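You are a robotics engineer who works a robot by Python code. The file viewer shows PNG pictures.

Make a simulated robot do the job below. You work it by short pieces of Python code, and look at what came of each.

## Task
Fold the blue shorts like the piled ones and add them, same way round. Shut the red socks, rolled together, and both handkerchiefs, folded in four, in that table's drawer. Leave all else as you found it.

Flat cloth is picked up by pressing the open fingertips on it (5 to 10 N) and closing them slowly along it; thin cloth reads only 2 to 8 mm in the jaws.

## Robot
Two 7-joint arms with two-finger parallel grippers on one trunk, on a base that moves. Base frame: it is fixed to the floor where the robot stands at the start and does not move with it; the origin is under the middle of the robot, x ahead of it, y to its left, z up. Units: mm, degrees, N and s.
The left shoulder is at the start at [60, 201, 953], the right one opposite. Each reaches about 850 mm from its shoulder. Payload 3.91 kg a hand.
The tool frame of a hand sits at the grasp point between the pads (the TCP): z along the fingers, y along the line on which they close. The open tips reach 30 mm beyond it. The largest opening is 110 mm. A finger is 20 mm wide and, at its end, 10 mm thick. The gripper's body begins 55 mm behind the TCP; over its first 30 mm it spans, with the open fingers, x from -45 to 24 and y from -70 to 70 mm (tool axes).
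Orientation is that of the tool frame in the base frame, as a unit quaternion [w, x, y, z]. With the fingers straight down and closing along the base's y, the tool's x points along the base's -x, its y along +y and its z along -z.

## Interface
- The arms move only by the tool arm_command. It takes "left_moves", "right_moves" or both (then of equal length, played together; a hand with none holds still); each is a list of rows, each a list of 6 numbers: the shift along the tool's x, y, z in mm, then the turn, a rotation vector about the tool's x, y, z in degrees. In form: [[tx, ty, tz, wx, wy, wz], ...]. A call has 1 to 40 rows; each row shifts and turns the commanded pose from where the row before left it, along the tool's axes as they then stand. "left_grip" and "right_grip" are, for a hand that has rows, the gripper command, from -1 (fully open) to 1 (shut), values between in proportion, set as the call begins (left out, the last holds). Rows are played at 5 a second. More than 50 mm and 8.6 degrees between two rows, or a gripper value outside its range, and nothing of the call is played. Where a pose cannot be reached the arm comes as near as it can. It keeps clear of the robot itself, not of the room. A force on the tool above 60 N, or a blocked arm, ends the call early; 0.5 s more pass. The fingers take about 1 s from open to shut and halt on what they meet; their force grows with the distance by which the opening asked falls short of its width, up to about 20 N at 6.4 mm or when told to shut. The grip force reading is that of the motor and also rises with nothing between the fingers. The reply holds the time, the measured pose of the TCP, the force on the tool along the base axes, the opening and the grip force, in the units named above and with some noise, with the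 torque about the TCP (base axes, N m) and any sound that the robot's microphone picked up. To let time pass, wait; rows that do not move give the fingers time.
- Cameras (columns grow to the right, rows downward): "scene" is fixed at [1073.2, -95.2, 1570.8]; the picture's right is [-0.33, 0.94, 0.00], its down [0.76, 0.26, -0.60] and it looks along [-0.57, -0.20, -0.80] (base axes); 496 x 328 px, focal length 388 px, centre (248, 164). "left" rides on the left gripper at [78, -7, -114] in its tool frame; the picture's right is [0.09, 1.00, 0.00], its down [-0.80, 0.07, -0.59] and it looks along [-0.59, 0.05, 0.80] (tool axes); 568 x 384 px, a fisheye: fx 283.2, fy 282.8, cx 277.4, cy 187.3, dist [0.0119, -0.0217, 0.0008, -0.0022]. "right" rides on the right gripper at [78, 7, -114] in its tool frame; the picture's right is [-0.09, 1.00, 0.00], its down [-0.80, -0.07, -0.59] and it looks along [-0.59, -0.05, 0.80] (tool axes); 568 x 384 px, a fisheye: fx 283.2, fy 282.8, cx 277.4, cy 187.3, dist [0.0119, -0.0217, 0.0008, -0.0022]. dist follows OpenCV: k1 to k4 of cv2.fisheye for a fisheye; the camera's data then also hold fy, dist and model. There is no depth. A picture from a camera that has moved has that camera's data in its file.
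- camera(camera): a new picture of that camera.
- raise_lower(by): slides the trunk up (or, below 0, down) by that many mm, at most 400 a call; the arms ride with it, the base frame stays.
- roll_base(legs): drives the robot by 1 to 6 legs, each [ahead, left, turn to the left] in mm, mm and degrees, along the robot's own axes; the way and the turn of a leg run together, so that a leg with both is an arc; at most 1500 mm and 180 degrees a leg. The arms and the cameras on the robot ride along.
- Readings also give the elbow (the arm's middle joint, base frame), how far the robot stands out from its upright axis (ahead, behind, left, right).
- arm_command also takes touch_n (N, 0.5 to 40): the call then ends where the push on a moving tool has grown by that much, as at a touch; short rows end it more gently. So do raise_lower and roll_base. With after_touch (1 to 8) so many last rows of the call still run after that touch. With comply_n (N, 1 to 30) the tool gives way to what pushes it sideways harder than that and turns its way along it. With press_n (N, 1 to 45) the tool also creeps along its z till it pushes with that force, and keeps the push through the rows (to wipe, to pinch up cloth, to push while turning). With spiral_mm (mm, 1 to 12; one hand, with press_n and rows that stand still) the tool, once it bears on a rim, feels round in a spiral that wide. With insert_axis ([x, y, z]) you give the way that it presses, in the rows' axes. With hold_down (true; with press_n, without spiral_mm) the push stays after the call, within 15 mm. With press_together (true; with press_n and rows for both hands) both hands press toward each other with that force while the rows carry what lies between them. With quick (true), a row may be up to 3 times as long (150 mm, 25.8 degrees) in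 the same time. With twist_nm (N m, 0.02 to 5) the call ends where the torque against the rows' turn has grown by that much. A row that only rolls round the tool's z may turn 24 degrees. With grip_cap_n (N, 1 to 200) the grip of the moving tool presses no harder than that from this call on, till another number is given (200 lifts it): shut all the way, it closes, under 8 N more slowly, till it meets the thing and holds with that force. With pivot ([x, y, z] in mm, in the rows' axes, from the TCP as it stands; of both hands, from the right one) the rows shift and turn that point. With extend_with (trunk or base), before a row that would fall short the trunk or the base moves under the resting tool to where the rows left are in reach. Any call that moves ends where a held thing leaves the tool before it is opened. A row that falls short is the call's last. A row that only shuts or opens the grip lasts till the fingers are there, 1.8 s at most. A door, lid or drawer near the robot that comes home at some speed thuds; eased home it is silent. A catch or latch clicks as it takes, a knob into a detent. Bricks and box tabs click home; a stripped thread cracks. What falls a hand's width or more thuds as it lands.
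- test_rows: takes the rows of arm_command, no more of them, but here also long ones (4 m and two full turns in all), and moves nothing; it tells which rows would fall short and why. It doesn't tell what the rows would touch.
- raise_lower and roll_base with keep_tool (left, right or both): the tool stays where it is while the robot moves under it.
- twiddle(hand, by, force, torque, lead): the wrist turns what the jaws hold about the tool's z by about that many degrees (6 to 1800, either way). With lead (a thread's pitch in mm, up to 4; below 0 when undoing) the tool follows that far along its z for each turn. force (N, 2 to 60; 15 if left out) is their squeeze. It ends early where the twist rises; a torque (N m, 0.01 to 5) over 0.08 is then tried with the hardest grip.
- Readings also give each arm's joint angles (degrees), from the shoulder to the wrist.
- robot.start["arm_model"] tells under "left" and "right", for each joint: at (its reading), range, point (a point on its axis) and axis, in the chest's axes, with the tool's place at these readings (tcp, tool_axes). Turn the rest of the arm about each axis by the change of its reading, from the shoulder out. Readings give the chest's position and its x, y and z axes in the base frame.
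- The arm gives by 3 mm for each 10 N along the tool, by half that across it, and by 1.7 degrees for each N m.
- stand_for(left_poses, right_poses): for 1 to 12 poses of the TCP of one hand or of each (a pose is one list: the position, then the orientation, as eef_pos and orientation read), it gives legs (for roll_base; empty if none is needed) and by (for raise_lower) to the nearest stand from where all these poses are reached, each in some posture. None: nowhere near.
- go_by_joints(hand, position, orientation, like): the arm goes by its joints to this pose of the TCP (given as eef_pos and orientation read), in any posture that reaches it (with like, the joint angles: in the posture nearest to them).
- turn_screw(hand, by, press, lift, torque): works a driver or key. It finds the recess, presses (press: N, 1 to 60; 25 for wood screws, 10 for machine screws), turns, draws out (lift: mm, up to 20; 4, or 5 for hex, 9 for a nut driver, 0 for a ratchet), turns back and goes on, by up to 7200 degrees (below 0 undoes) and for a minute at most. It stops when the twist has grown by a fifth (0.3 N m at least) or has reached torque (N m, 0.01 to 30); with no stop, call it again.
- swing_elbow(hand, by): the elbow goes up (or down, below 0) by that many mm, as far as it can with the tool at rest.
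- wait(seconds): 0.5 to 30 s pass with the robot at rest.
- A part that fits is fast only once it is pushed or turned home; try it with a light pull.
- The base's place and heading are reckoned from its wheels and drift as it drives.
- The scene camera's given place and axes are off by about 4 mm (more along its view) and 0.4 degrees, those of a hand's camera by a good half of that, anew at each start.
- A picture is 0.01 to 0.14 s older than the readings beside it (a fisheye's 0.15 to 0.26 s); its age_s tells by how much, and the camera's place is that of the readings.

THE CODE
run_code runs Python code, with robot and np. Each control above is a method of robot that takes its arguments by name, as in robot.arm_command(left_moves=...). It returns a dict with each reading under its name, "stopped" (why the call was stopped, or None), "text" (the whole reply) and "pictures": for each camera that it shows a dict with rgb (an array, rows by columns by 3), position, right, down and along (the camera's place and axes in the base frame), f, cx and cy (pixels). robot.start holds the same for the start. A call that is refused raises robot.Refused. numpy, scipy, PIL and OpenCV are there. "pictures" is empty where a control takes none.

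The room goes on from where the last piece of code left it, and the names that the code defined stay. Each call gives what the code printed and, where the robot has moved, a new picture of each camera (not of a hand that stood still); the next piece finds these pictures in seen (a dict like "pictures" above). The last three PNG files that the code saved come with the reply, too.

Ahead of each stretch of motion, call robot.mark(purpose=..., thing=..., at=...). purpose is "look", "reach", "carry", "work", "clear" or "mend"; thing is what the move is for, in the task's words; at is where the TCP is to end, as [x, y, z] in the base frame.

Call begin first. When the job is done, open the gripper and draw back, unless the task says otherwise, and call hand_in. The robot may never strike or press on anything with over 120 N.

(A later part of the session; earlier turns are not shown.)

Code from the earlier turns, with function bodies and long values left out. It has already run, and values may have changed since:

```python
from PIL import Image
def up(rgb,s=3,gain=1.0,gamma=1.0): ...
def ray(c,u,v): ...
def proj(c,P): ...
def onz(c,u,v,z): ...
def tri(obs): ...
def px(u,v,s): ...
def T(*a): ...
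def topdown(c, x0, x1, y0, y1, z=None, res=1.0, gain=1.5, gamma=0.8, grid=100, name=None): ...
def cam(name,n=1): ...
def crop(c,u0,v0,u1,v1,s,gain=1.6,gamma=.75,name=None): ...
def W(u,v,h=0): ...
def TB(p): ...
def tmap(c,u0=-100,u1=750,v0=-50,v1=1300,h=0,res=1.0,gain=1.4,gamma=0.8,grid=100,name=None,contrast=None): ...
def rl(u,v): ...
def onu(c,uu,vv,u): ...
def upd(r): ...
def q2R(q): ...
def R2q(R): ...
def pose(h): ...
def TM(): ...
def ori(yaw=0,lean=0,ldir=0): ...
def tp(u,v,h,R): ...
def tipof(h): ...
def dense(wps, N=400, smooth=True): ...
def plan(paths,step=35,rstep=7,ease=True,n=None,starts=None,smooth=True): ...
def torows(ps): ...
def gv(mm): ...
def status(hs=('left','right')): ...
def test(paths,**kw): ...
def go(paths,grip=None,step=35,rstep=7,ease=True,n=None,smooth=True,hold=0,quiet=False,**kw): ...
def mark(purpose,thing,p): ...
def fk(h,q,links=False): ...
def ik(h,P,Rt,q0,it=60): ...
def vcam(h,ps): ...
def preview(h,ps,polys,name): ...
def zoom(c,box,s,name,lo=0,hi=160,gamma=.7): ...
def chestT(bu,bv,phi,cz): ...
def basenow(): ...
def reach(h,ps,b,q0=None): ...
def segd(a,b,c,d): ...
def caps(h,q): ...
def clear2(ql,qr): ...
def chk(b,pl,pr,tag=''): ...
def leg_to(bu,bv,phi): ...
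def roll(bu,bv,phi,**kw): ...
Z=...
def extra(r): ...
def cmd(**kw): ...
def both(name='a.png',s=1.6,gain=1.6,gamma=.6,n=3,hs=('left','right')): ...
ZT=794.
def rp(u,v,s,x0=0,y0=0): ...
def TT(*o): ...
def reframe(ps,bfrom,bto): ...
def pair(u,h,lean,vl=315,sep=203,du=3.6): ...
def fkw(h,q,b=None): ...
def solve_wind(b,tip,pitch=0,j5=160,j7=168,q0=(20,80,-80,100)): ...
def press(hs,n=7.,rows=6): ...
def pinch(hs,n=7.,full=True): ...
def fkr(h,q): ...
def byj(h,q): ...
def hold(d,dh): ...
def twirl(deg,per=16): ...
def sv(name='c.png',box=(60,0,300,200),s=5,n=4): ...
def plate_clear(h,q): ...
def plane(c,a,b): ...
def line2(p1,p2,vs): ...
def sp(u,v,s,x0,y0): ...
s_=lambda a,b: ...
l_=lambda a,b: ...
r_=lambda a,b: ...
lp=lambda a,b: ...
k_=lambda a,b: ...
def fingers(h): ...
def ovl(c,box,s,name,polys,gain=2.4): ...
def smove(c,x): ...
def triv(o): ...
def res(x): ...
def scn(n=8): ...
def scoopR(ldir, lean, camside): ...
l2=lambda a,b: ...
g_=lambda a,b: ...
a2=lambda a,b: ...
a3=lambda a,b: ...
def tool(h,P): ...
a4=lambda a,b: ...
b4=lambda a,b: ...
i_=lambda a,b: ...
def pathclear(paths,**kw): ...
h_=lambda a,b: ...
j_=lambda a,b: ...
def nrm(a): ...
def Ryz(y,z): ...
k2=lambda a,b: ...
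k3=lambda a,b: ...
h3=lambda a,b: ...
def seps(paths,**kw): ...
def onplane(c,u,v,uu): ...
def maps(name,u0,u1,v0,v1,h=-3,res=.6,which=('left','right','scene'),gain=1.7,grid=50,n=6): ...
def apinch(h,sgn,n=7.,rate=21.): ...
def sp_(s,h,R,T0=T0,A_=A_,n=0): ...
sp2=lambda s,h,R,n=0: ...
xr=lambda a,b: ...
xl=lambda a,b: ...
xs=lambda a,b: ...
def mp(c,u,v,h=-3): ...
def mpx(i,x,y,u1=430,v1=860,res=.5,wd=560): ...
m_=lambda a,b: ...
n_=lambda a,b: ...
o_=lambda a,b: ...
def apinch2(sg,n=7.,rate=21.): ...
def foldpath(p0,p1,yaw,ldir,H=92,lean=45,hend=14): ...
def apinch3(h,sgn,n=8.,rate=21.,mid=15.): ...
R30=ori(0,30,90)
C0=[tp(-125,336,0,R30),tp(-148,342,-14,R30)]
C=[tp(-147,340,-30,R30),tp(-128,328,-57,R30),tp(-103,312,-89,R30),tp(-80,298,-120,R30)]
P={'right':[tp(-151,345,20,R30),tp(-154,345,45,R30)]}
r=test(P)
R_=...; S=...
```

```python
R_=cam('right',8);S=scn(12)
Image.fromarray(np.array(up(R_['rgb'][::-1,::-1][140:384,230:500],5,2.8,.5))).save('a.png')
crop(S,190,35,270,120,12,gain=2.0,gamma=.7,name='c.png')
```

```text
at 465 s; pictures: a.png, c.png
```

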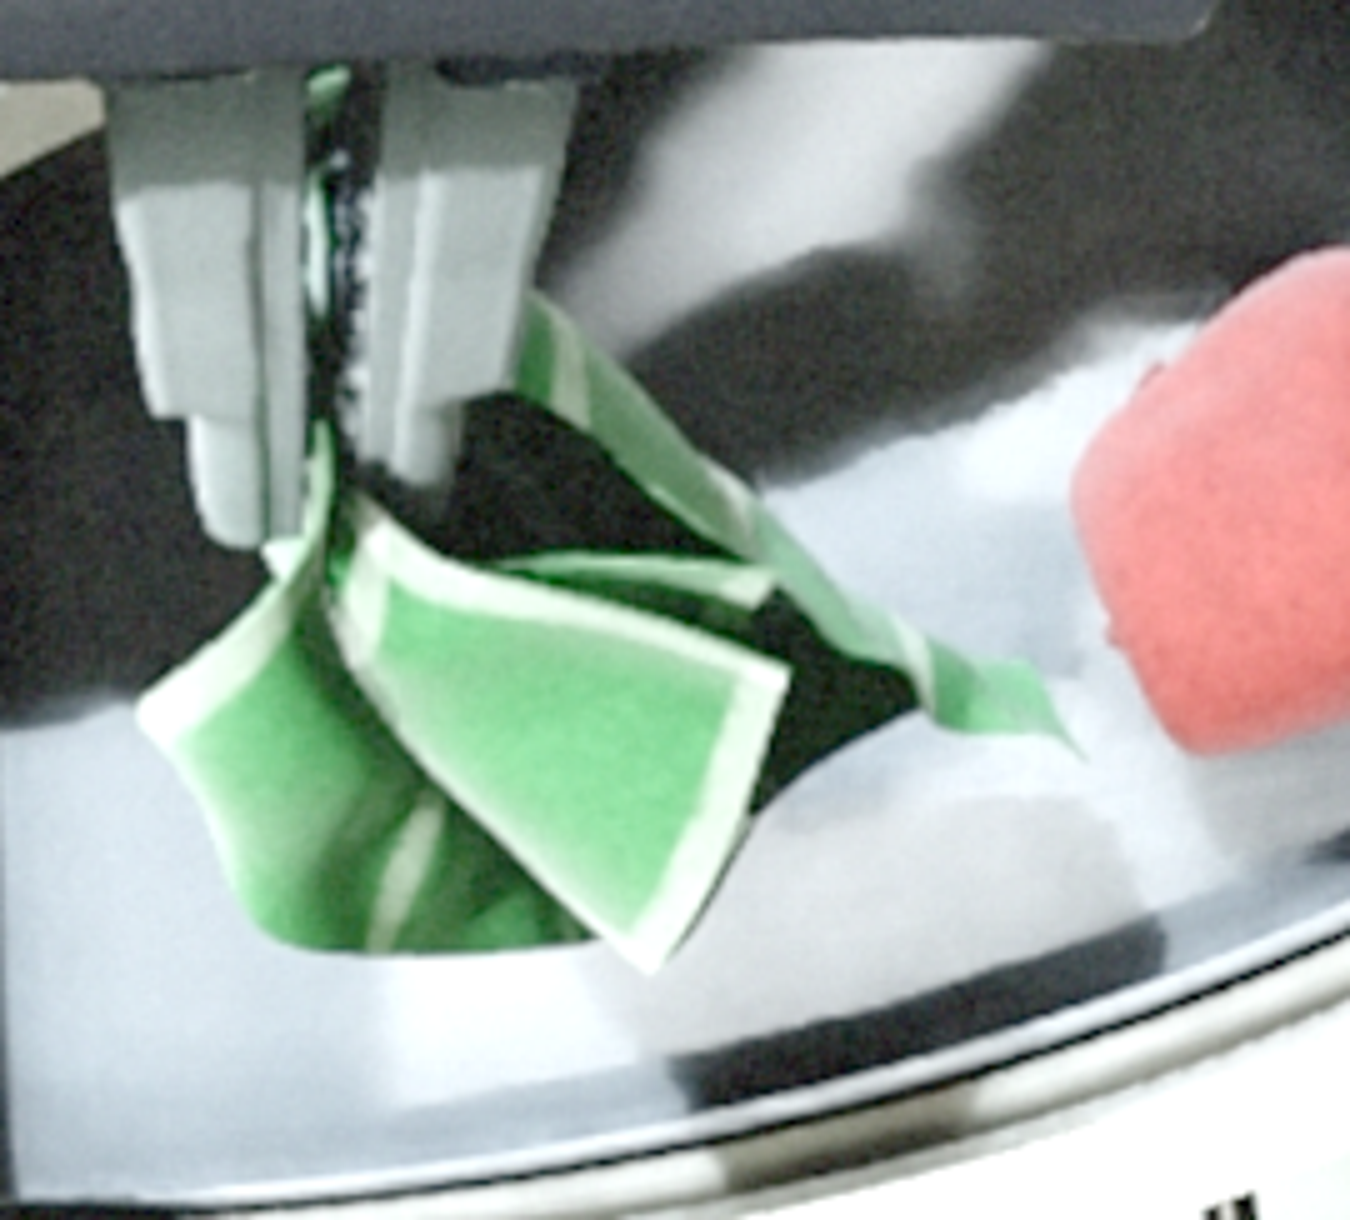

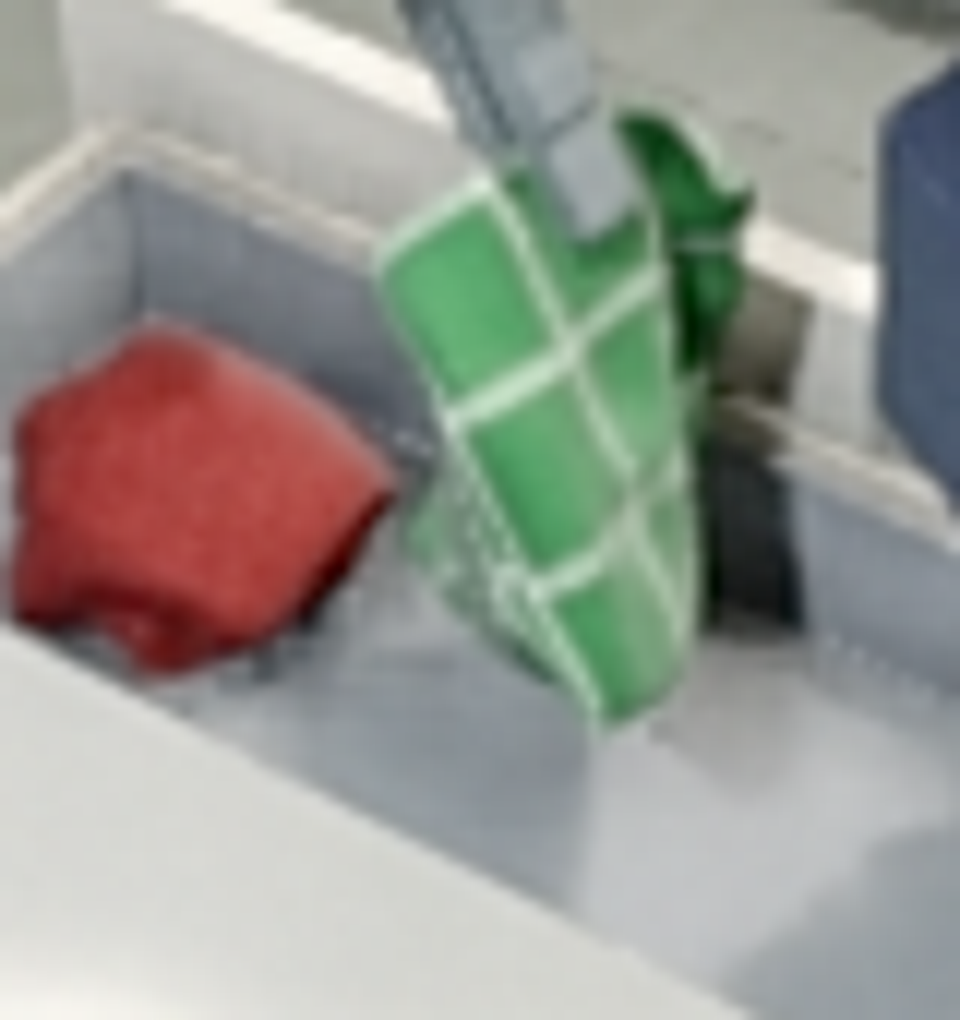

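```python
for r_ in [(1025,662),(1085,760),(935,720)]:
    for s_ in [(405,545),(435,480)]:
        print(r_,s_,end=' ');TT((R_,*rp(*r_,5,230,140)),(S,*sp(*s_,12,190,35)))
print(TB(R_['position']))
for h in (-60,-80,-100,-120,-135):
    print(h,[TB(onz(R_,*rp(*r_,5,230,140),ZT+h)).round() for r_ in [(1025,662),(1085,760),(935,720),(750,810)]],[TB(onz(S,*sp(*s_,12,190,35),ZT+h)).round() for s_ in [(405,545),(615,725),(555,685)]])
```

```text
(1025, 662) (405, 545) [-160.5  268.4  -95.6] [2.3, 2.3]
(1025, 662) (435, 480) [-167.5  271.4  -74.9] [0.5, 0.5]
(1085, 760) (405, 545) [-177.1  258.8 -112.6] [6.1, 6.1]
(1085, 760) (435, 480) [-182.8  262.5  -90.4] [3.0, 3.0]
(935, 720) (405, 545) [-160.9  280.4  -90.5] [11.6, 11.6]
(935, 720) (435, 480) [-167.9  282.2  -70.7] [8.1, 8.1]
[-231.83194001  278.92242935  173.1       ]
-60 [array([-171.,  271.,  -60.]), array([-190.,  267.,  -60.]), array([-175.,  288.,  -60.]), array([-181.,  322.,  -60.])] [array([-129.,  294.,  -60.]), array([-107.,  382.,  -60.]), array([-110.,  360.,  -60.])]
-80 [array([-166.,  271.,  -80.]), array([-186.,  266.,  -80.]), array([-171.,  289.,  -80.]), array([-177.,  325.,  -80.])] [array([-146.,  278.,  -80.]), array([-124.,  368.,  -80.]), array([-127.,  346.,  -80.])]
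-100 [array([-161.,  270., -100.]), array([-183.,  265., -100.]), array([-166.,  290., -100.]), array([-172.,  329., -100.])] [array([-163.,  263., -100.]), array([-141.,  355., -100.]), array([-144.,  332., -100.])]
-120 [array([-155.,  270., -120.]), array([-179.,  263., -120.]), array([-161.,  291., -120.]), array([-168.,  333., -120.])] [array([-181.,  247., -120.]), array([-158.,  342., -120.]), array([-161.,  318., -120.])]
-135 [array([-152.,  269., -135.]), array([-177.,  263., -135.]), array([-157.,  291., -135.]), array([-165.,  335., -135.])] [array([-194.,  236., -135.]), array([-170.,  332., -135.]), array([-173.,  308., -135.])]
at 465 s; pictures: none, as the robot has not moved
```

```python
C1=[tp(-153,346,12,R30),tp(-139,355,-12,R30),tp(-123,361,-35,R30),tp(-110,339,-60,R30)]
C2=[tp(-97,314,-88,R30),tp(-85,298,-118,R30)]
r=test({'right':C1+C2},step=15)
if 'every row' in r['text']:
    mark('carry','green handkerchief',C2[-1][0])
    go({'right':C1},step=14)
    R_=cam('right',8);S=scn(8)
    Image.fromarray(np.array(up(R_['rgb'][::-1,::-1][140:384,230:500],5,3.2,.5))).save('a.png')
    crop(S,190,45,270,120,12,gain=2.0,gamma=.7,name='c.png')
    Image.fromarray(tmap(R_,-240,20,200,460,h=-135,res=.35,grid=20,gain=4)).save('b.png')
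```

```text
every row is in reach
  right tip [-110.2  338.   -60.1] F [1.1, -1.3, -0.9] gap 3.9 grip 20.0 q [  58.   53.  -21.  115.   35.   29. -113.]
  t 467.2 base [254.5, -64.0, -24.0] chest z 1134.1
at 467 s; pictures: scene, right, a.png, c.png, b.png
```

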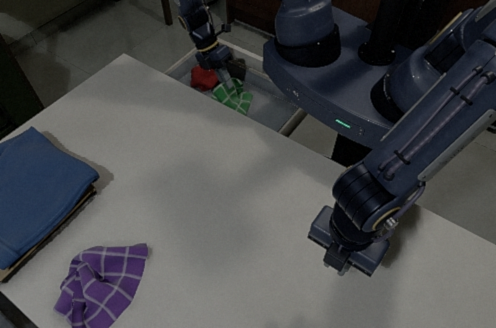

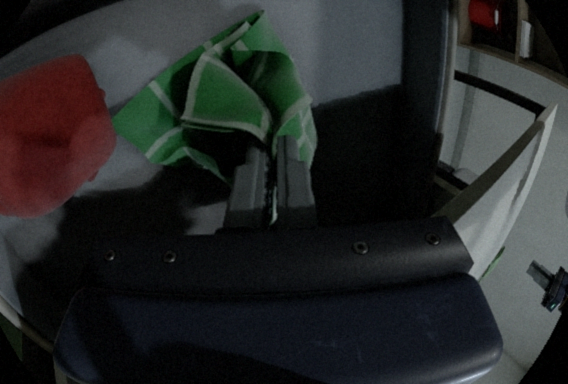

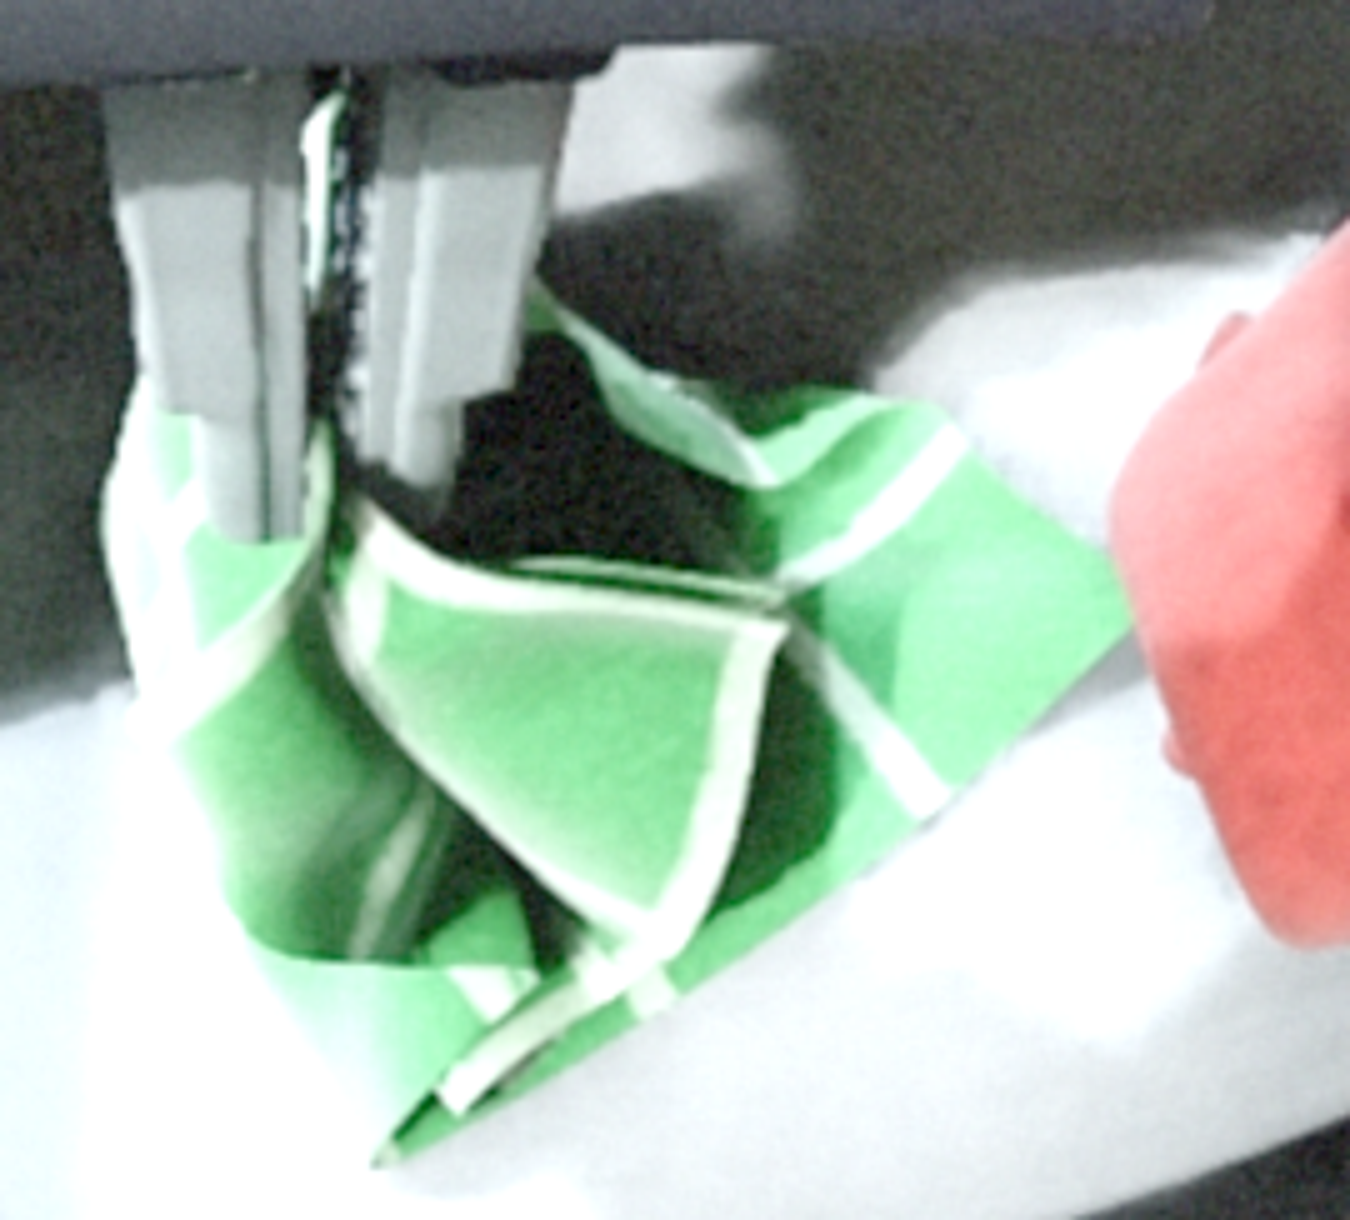

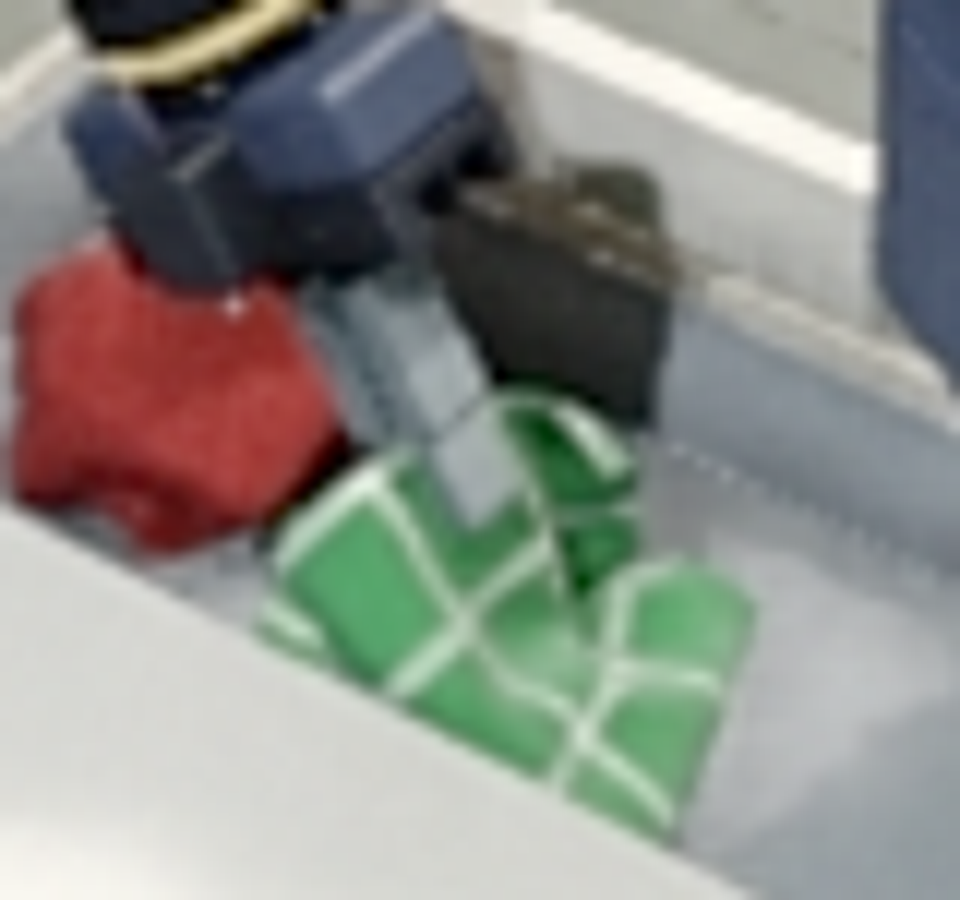

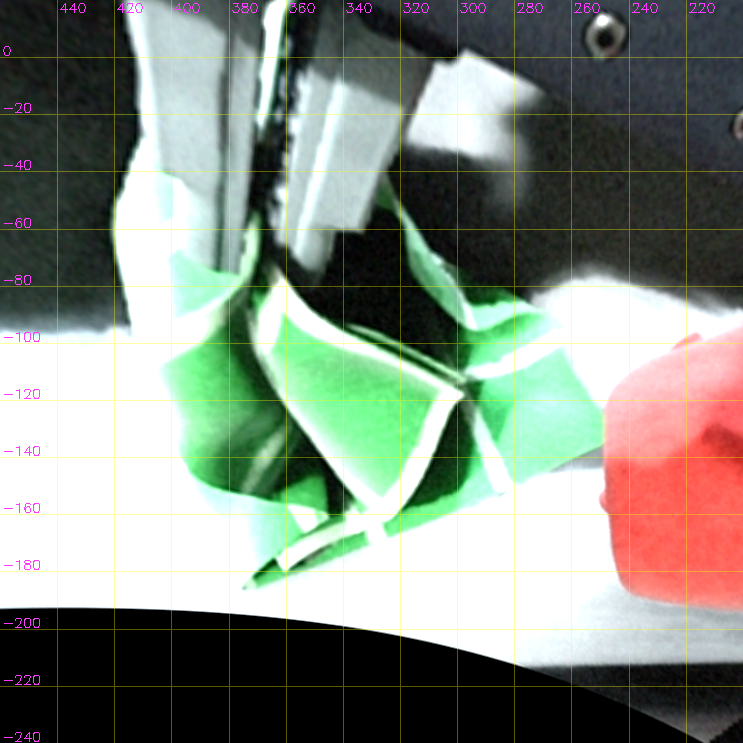

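```python
RE=ori(8,27,98)
C2=[tp(-99,312,-86,ori(4,29,94)),tp(-90,297,-112,RE)]
r=test({'right':C2},step=12)
if 'every row' in r['text']:
    go({'right':C2},step=12,touch_n=6)
    R_=cam('right',8);S=scn(8)
    Image.fromarray(np.array(up(R_['rgb'][::-1,::-1][140:384,170:470],4.5,4,.5))).save('a.png')
    crop(S,190,45,270,120,12,gain=2.0,gamma=.7,name='c.png')
    Image.fromarray(tmap(R_,-240,20,200,460,h=-131,res=.35,grid=20,gain=4)).save('b.png')
```

```text
every row is in reach
  right tip [ -89.5  297.  -111.8] F [1.0, -1.4, -0.8] gap 3.9 grip 19.9 q [  54.   62.  -23.  102.   34.   30. -111.]
  t 470.6 base [254.5, -64.0, -24.0] chest z 1134.6
at 471 s; pictures: scene, right, a.png, c.png, b.png
```

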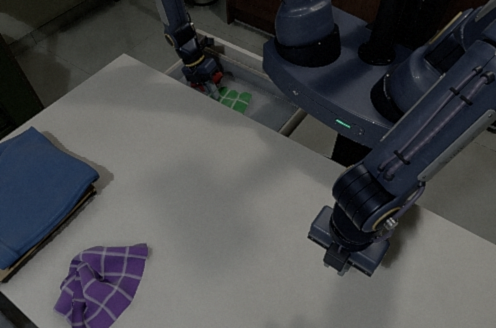

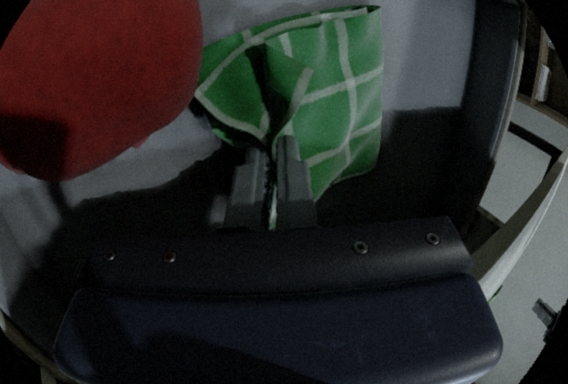

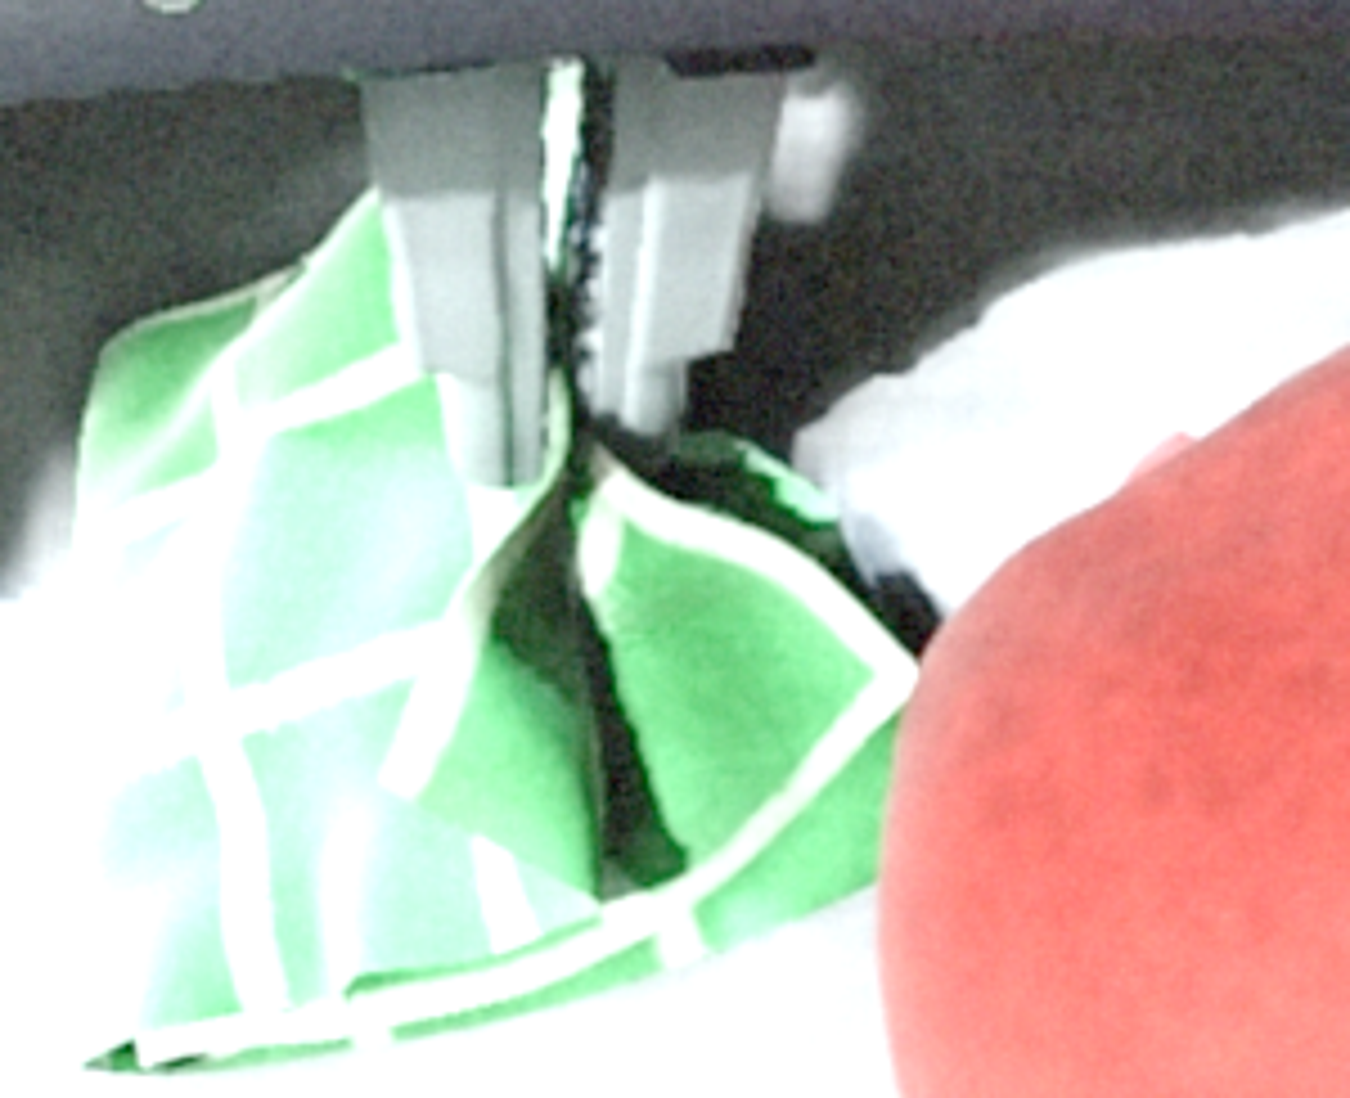

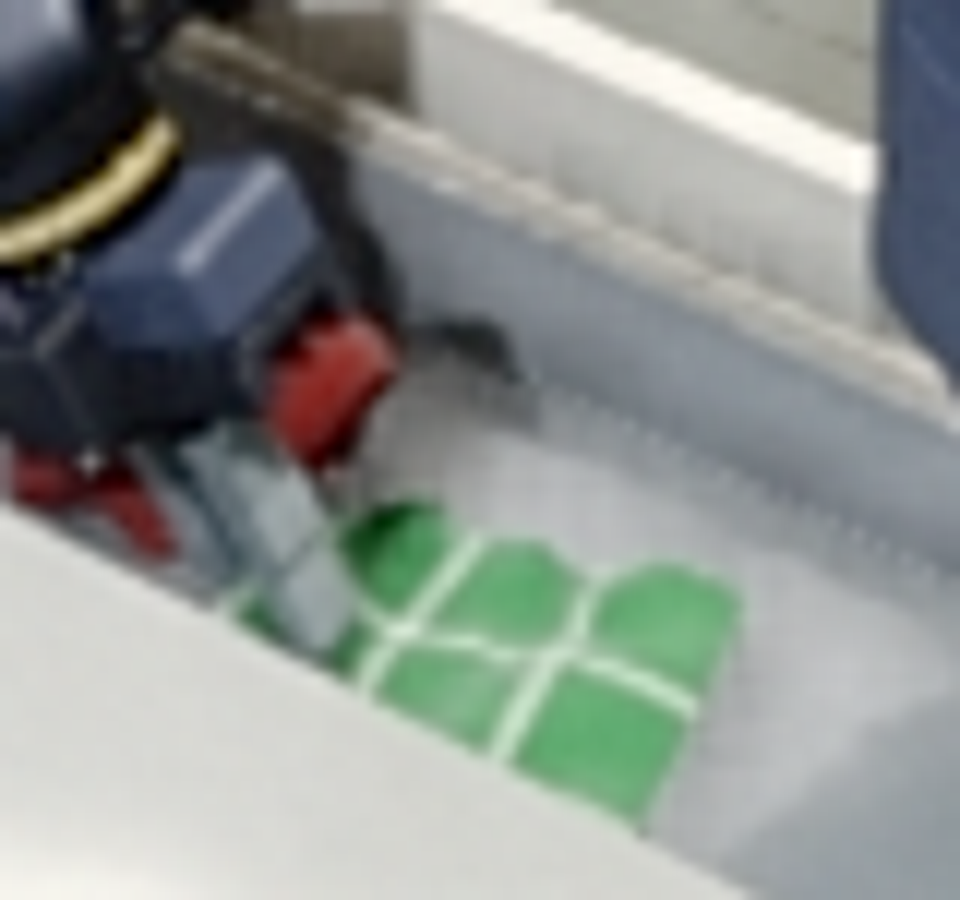

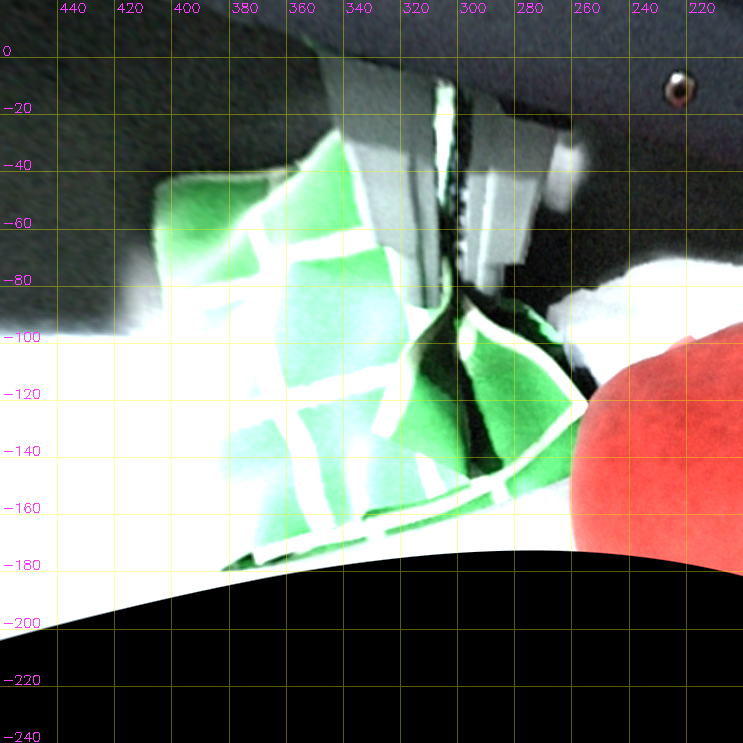

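```python
P1=[tp(-86,288,-117,RE)]
P2=[tp(-82,268,-117,RE),tp(-80,252,-108,ori(8,24,98)),tp(-82,256,-75,ori(8,16,98)),tp(-88,300,-45,ori(8,5,98))]
r=test({'right':P1+P2},step=12)
if 'every row' in r['text']:
    go({'right':P1},n=3,quiet=True)
    mark('clear','green handkerchief',P2[-1][0])
    cmd(right_moves=[Z],right_grip=gv(17))
    go({'right':P2},step=14)
    R_=cam('right',10);S=scn(8)
    Image.fromarray(np.array(up(R_['rgb'][::-1,::-1][120:384,130:470],4,3,.5))).save('a.png')
    crop(S,190,45,270,120,12,gain=2.0,gamma=.7,name='c.png')
    Image.fromarray(tmap(R_,-220,40,200,460,h=-128,res=.35,grid=20,gain=3)).save('b.png')
```

```text
every row is in reach
  right tip [-87.9 300.9 -46.3] F [0.4, -1.4, -0.4] gap 16.9 grip 0.1 q [  66.   45.   -3.  129.   34.   -8. -118.]
  t 475.5 base [254.5, -64.0, -24.0] chest z 1134.6
at 476 s; pictures: scene, right, a.png, c.png, b.png
```

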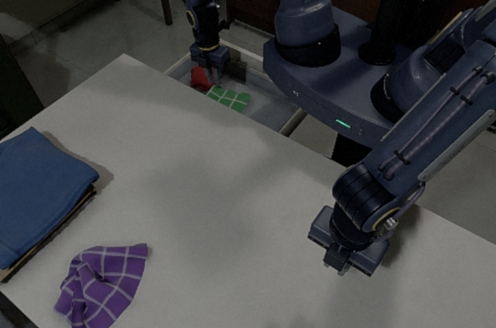

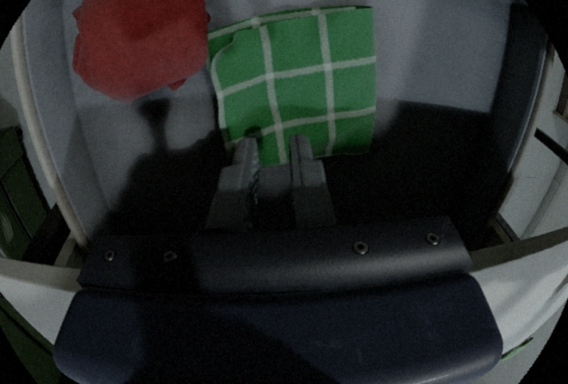

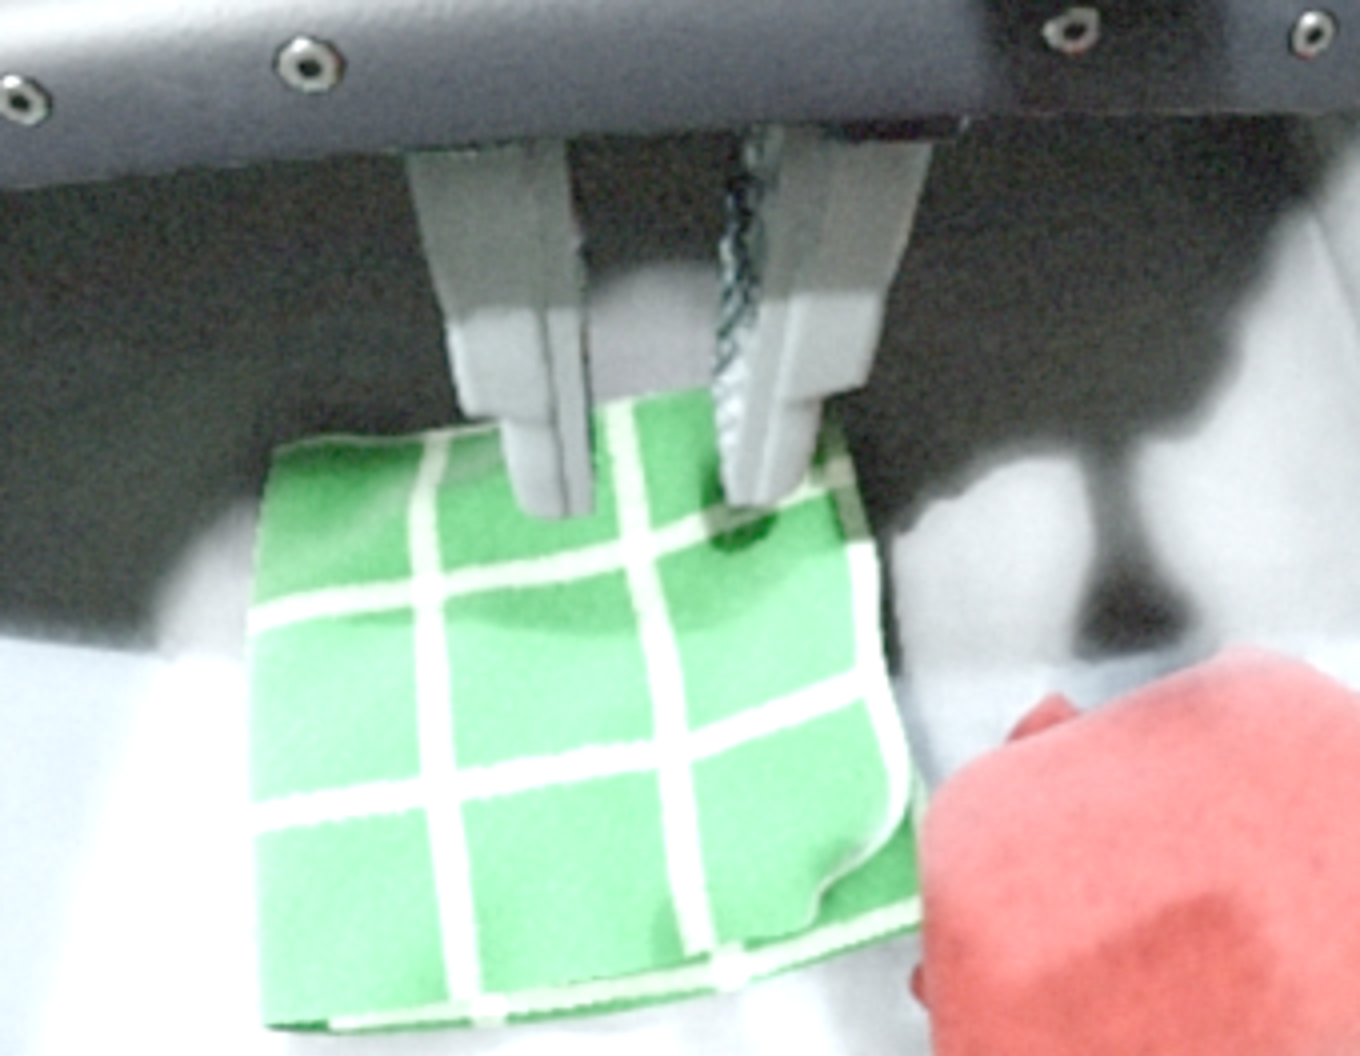

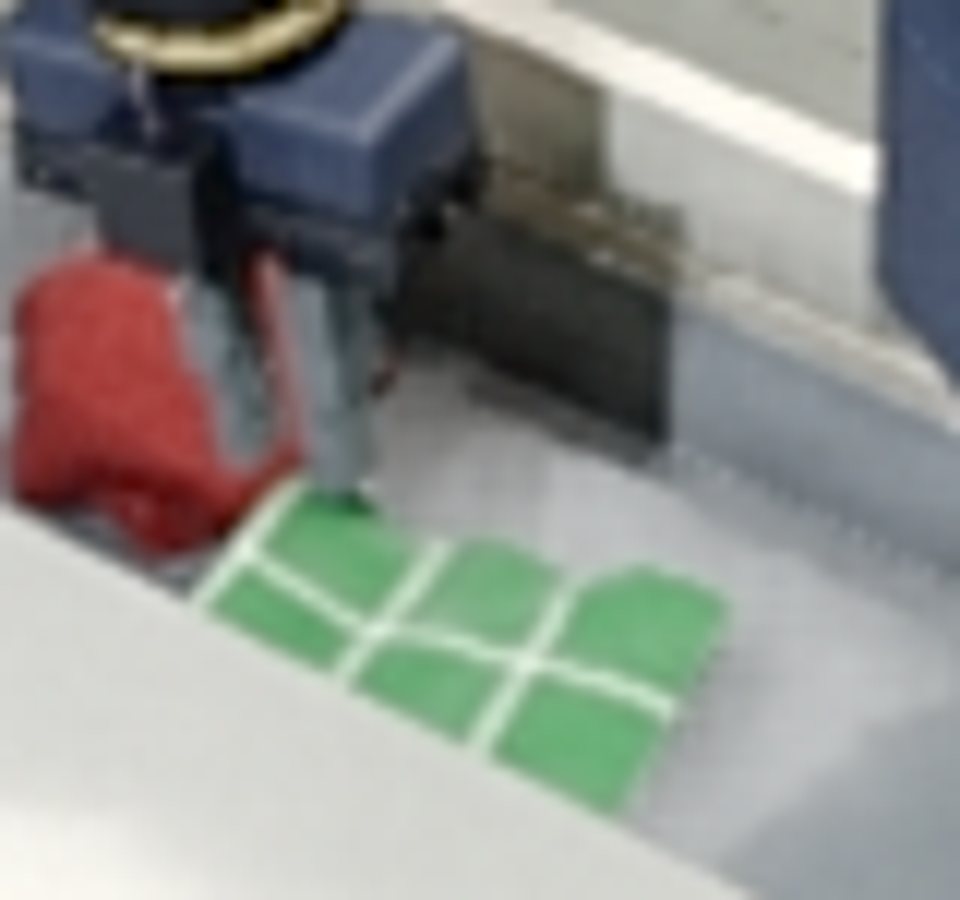

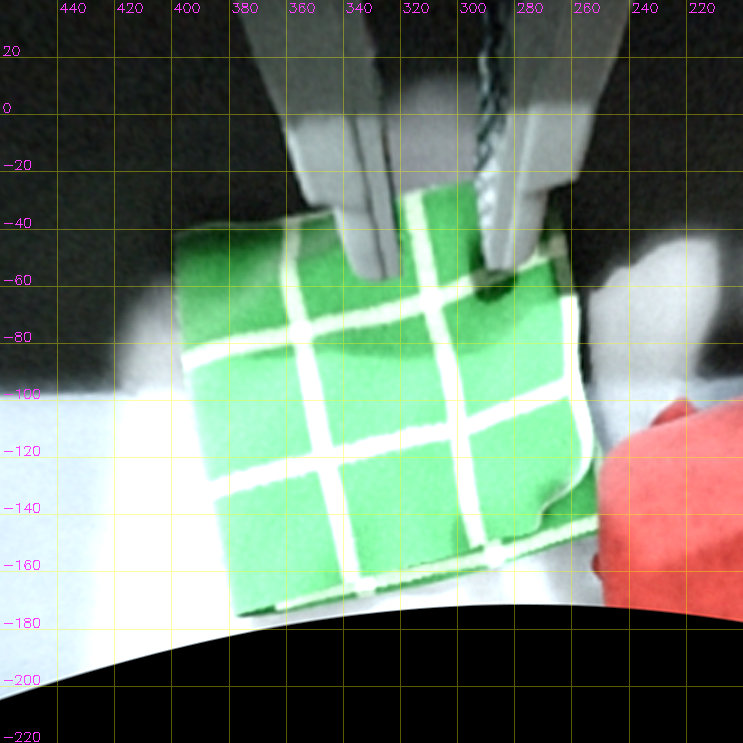

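```python
S=scn(16);L=cam('left',8)
crop(S,45,235,160,328,10,gain=2.2,gamma=.7,name='c.png')
Image.fromarray(np.hstack([tmap(S,400,720,380,660,h=5,res=.4,grid=20,gain=2.0),tmap(L,400,720,380,660,h=5,res=.4,grid=20,gain=1.6)])).save('b.png')
```

```text
at 476 s; pictures: c.png, b.png
```

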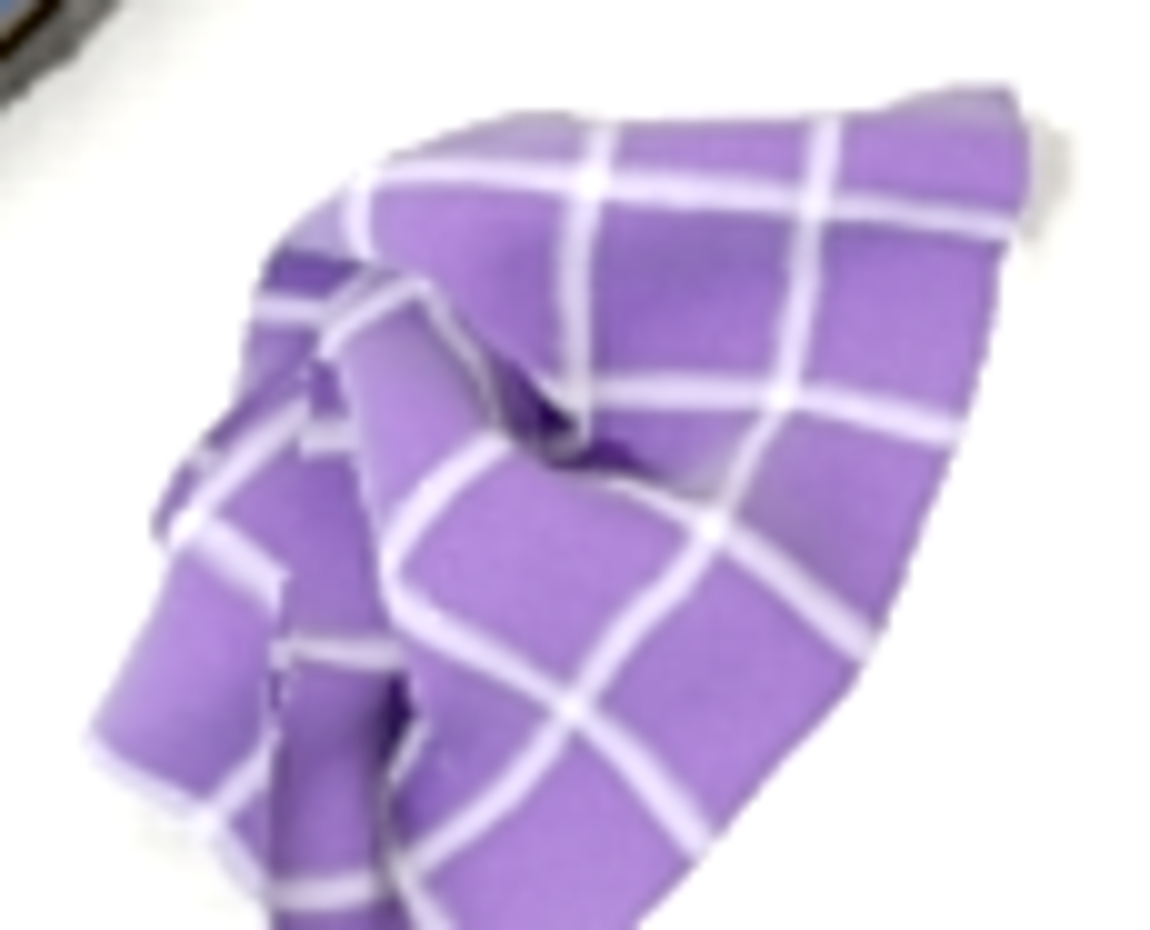

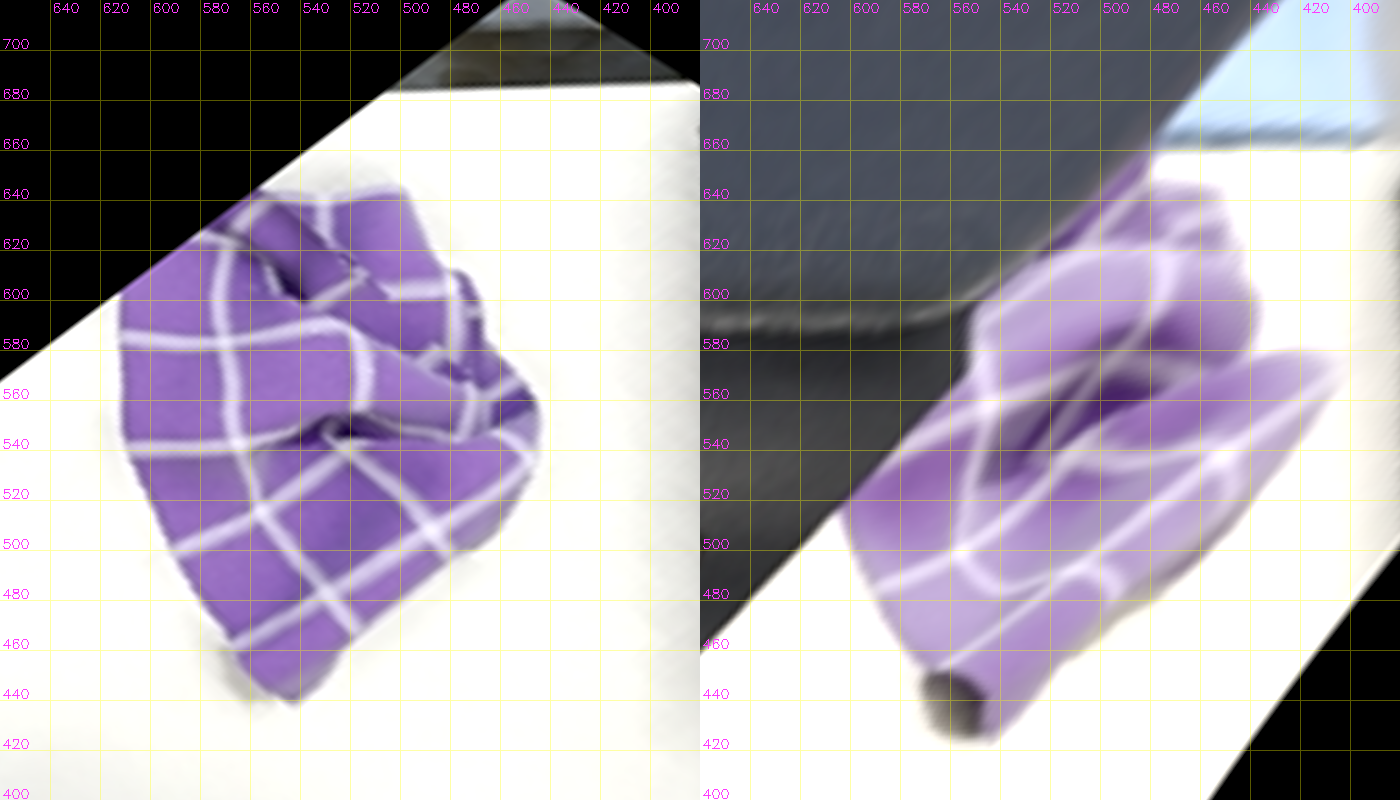

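```python
RN=ori(-49,4,0)
P={'right':[tp(-85,315,40,ori(4,4,90)),tp(-20,360,105,ori(-5,2,90)),tp(220,480,115,ori(-28,2,0)),tp(400,550,85,ori(-46,4,0)),tp(440,558,55,RN)]}
r=test({'right':P['right']+[tp(448,555,-2,ori(-49,0))]},step=40);pathclear(P)
if 'every row' in r['text']:
    mark('reach','purple handkerchief',tp(448,555,-2,RN)[0])
    go(P,step=38,grip={'right':46})
    both('a.png')
    cs=maps('b.png',380,600,460,660,res=.35,grid=20,h=3,gain=1.6)
```

```text
every row is in reach
clear min 186 end 191 {'left': array([  2.,  36.,  -4., 105., -28.,  40.,  24.]), 'right': array([-29.,  84., -51.,  50.,  37.,  59.,  38.])}
  right tip [441.4 554.8  54.2] F [0.0, -1.0, -0.7] gap 46.0 grip 0.0 q [-31.  87. -61.  51.  49.  62.  34.]
  t 480.8 base [254.5, -64.0, -24.0] chest z 1134.4
  off by right [ 0.7 -3.5 -0.8]
at 481 s; pictures: scene, right, a.png, b.png
```

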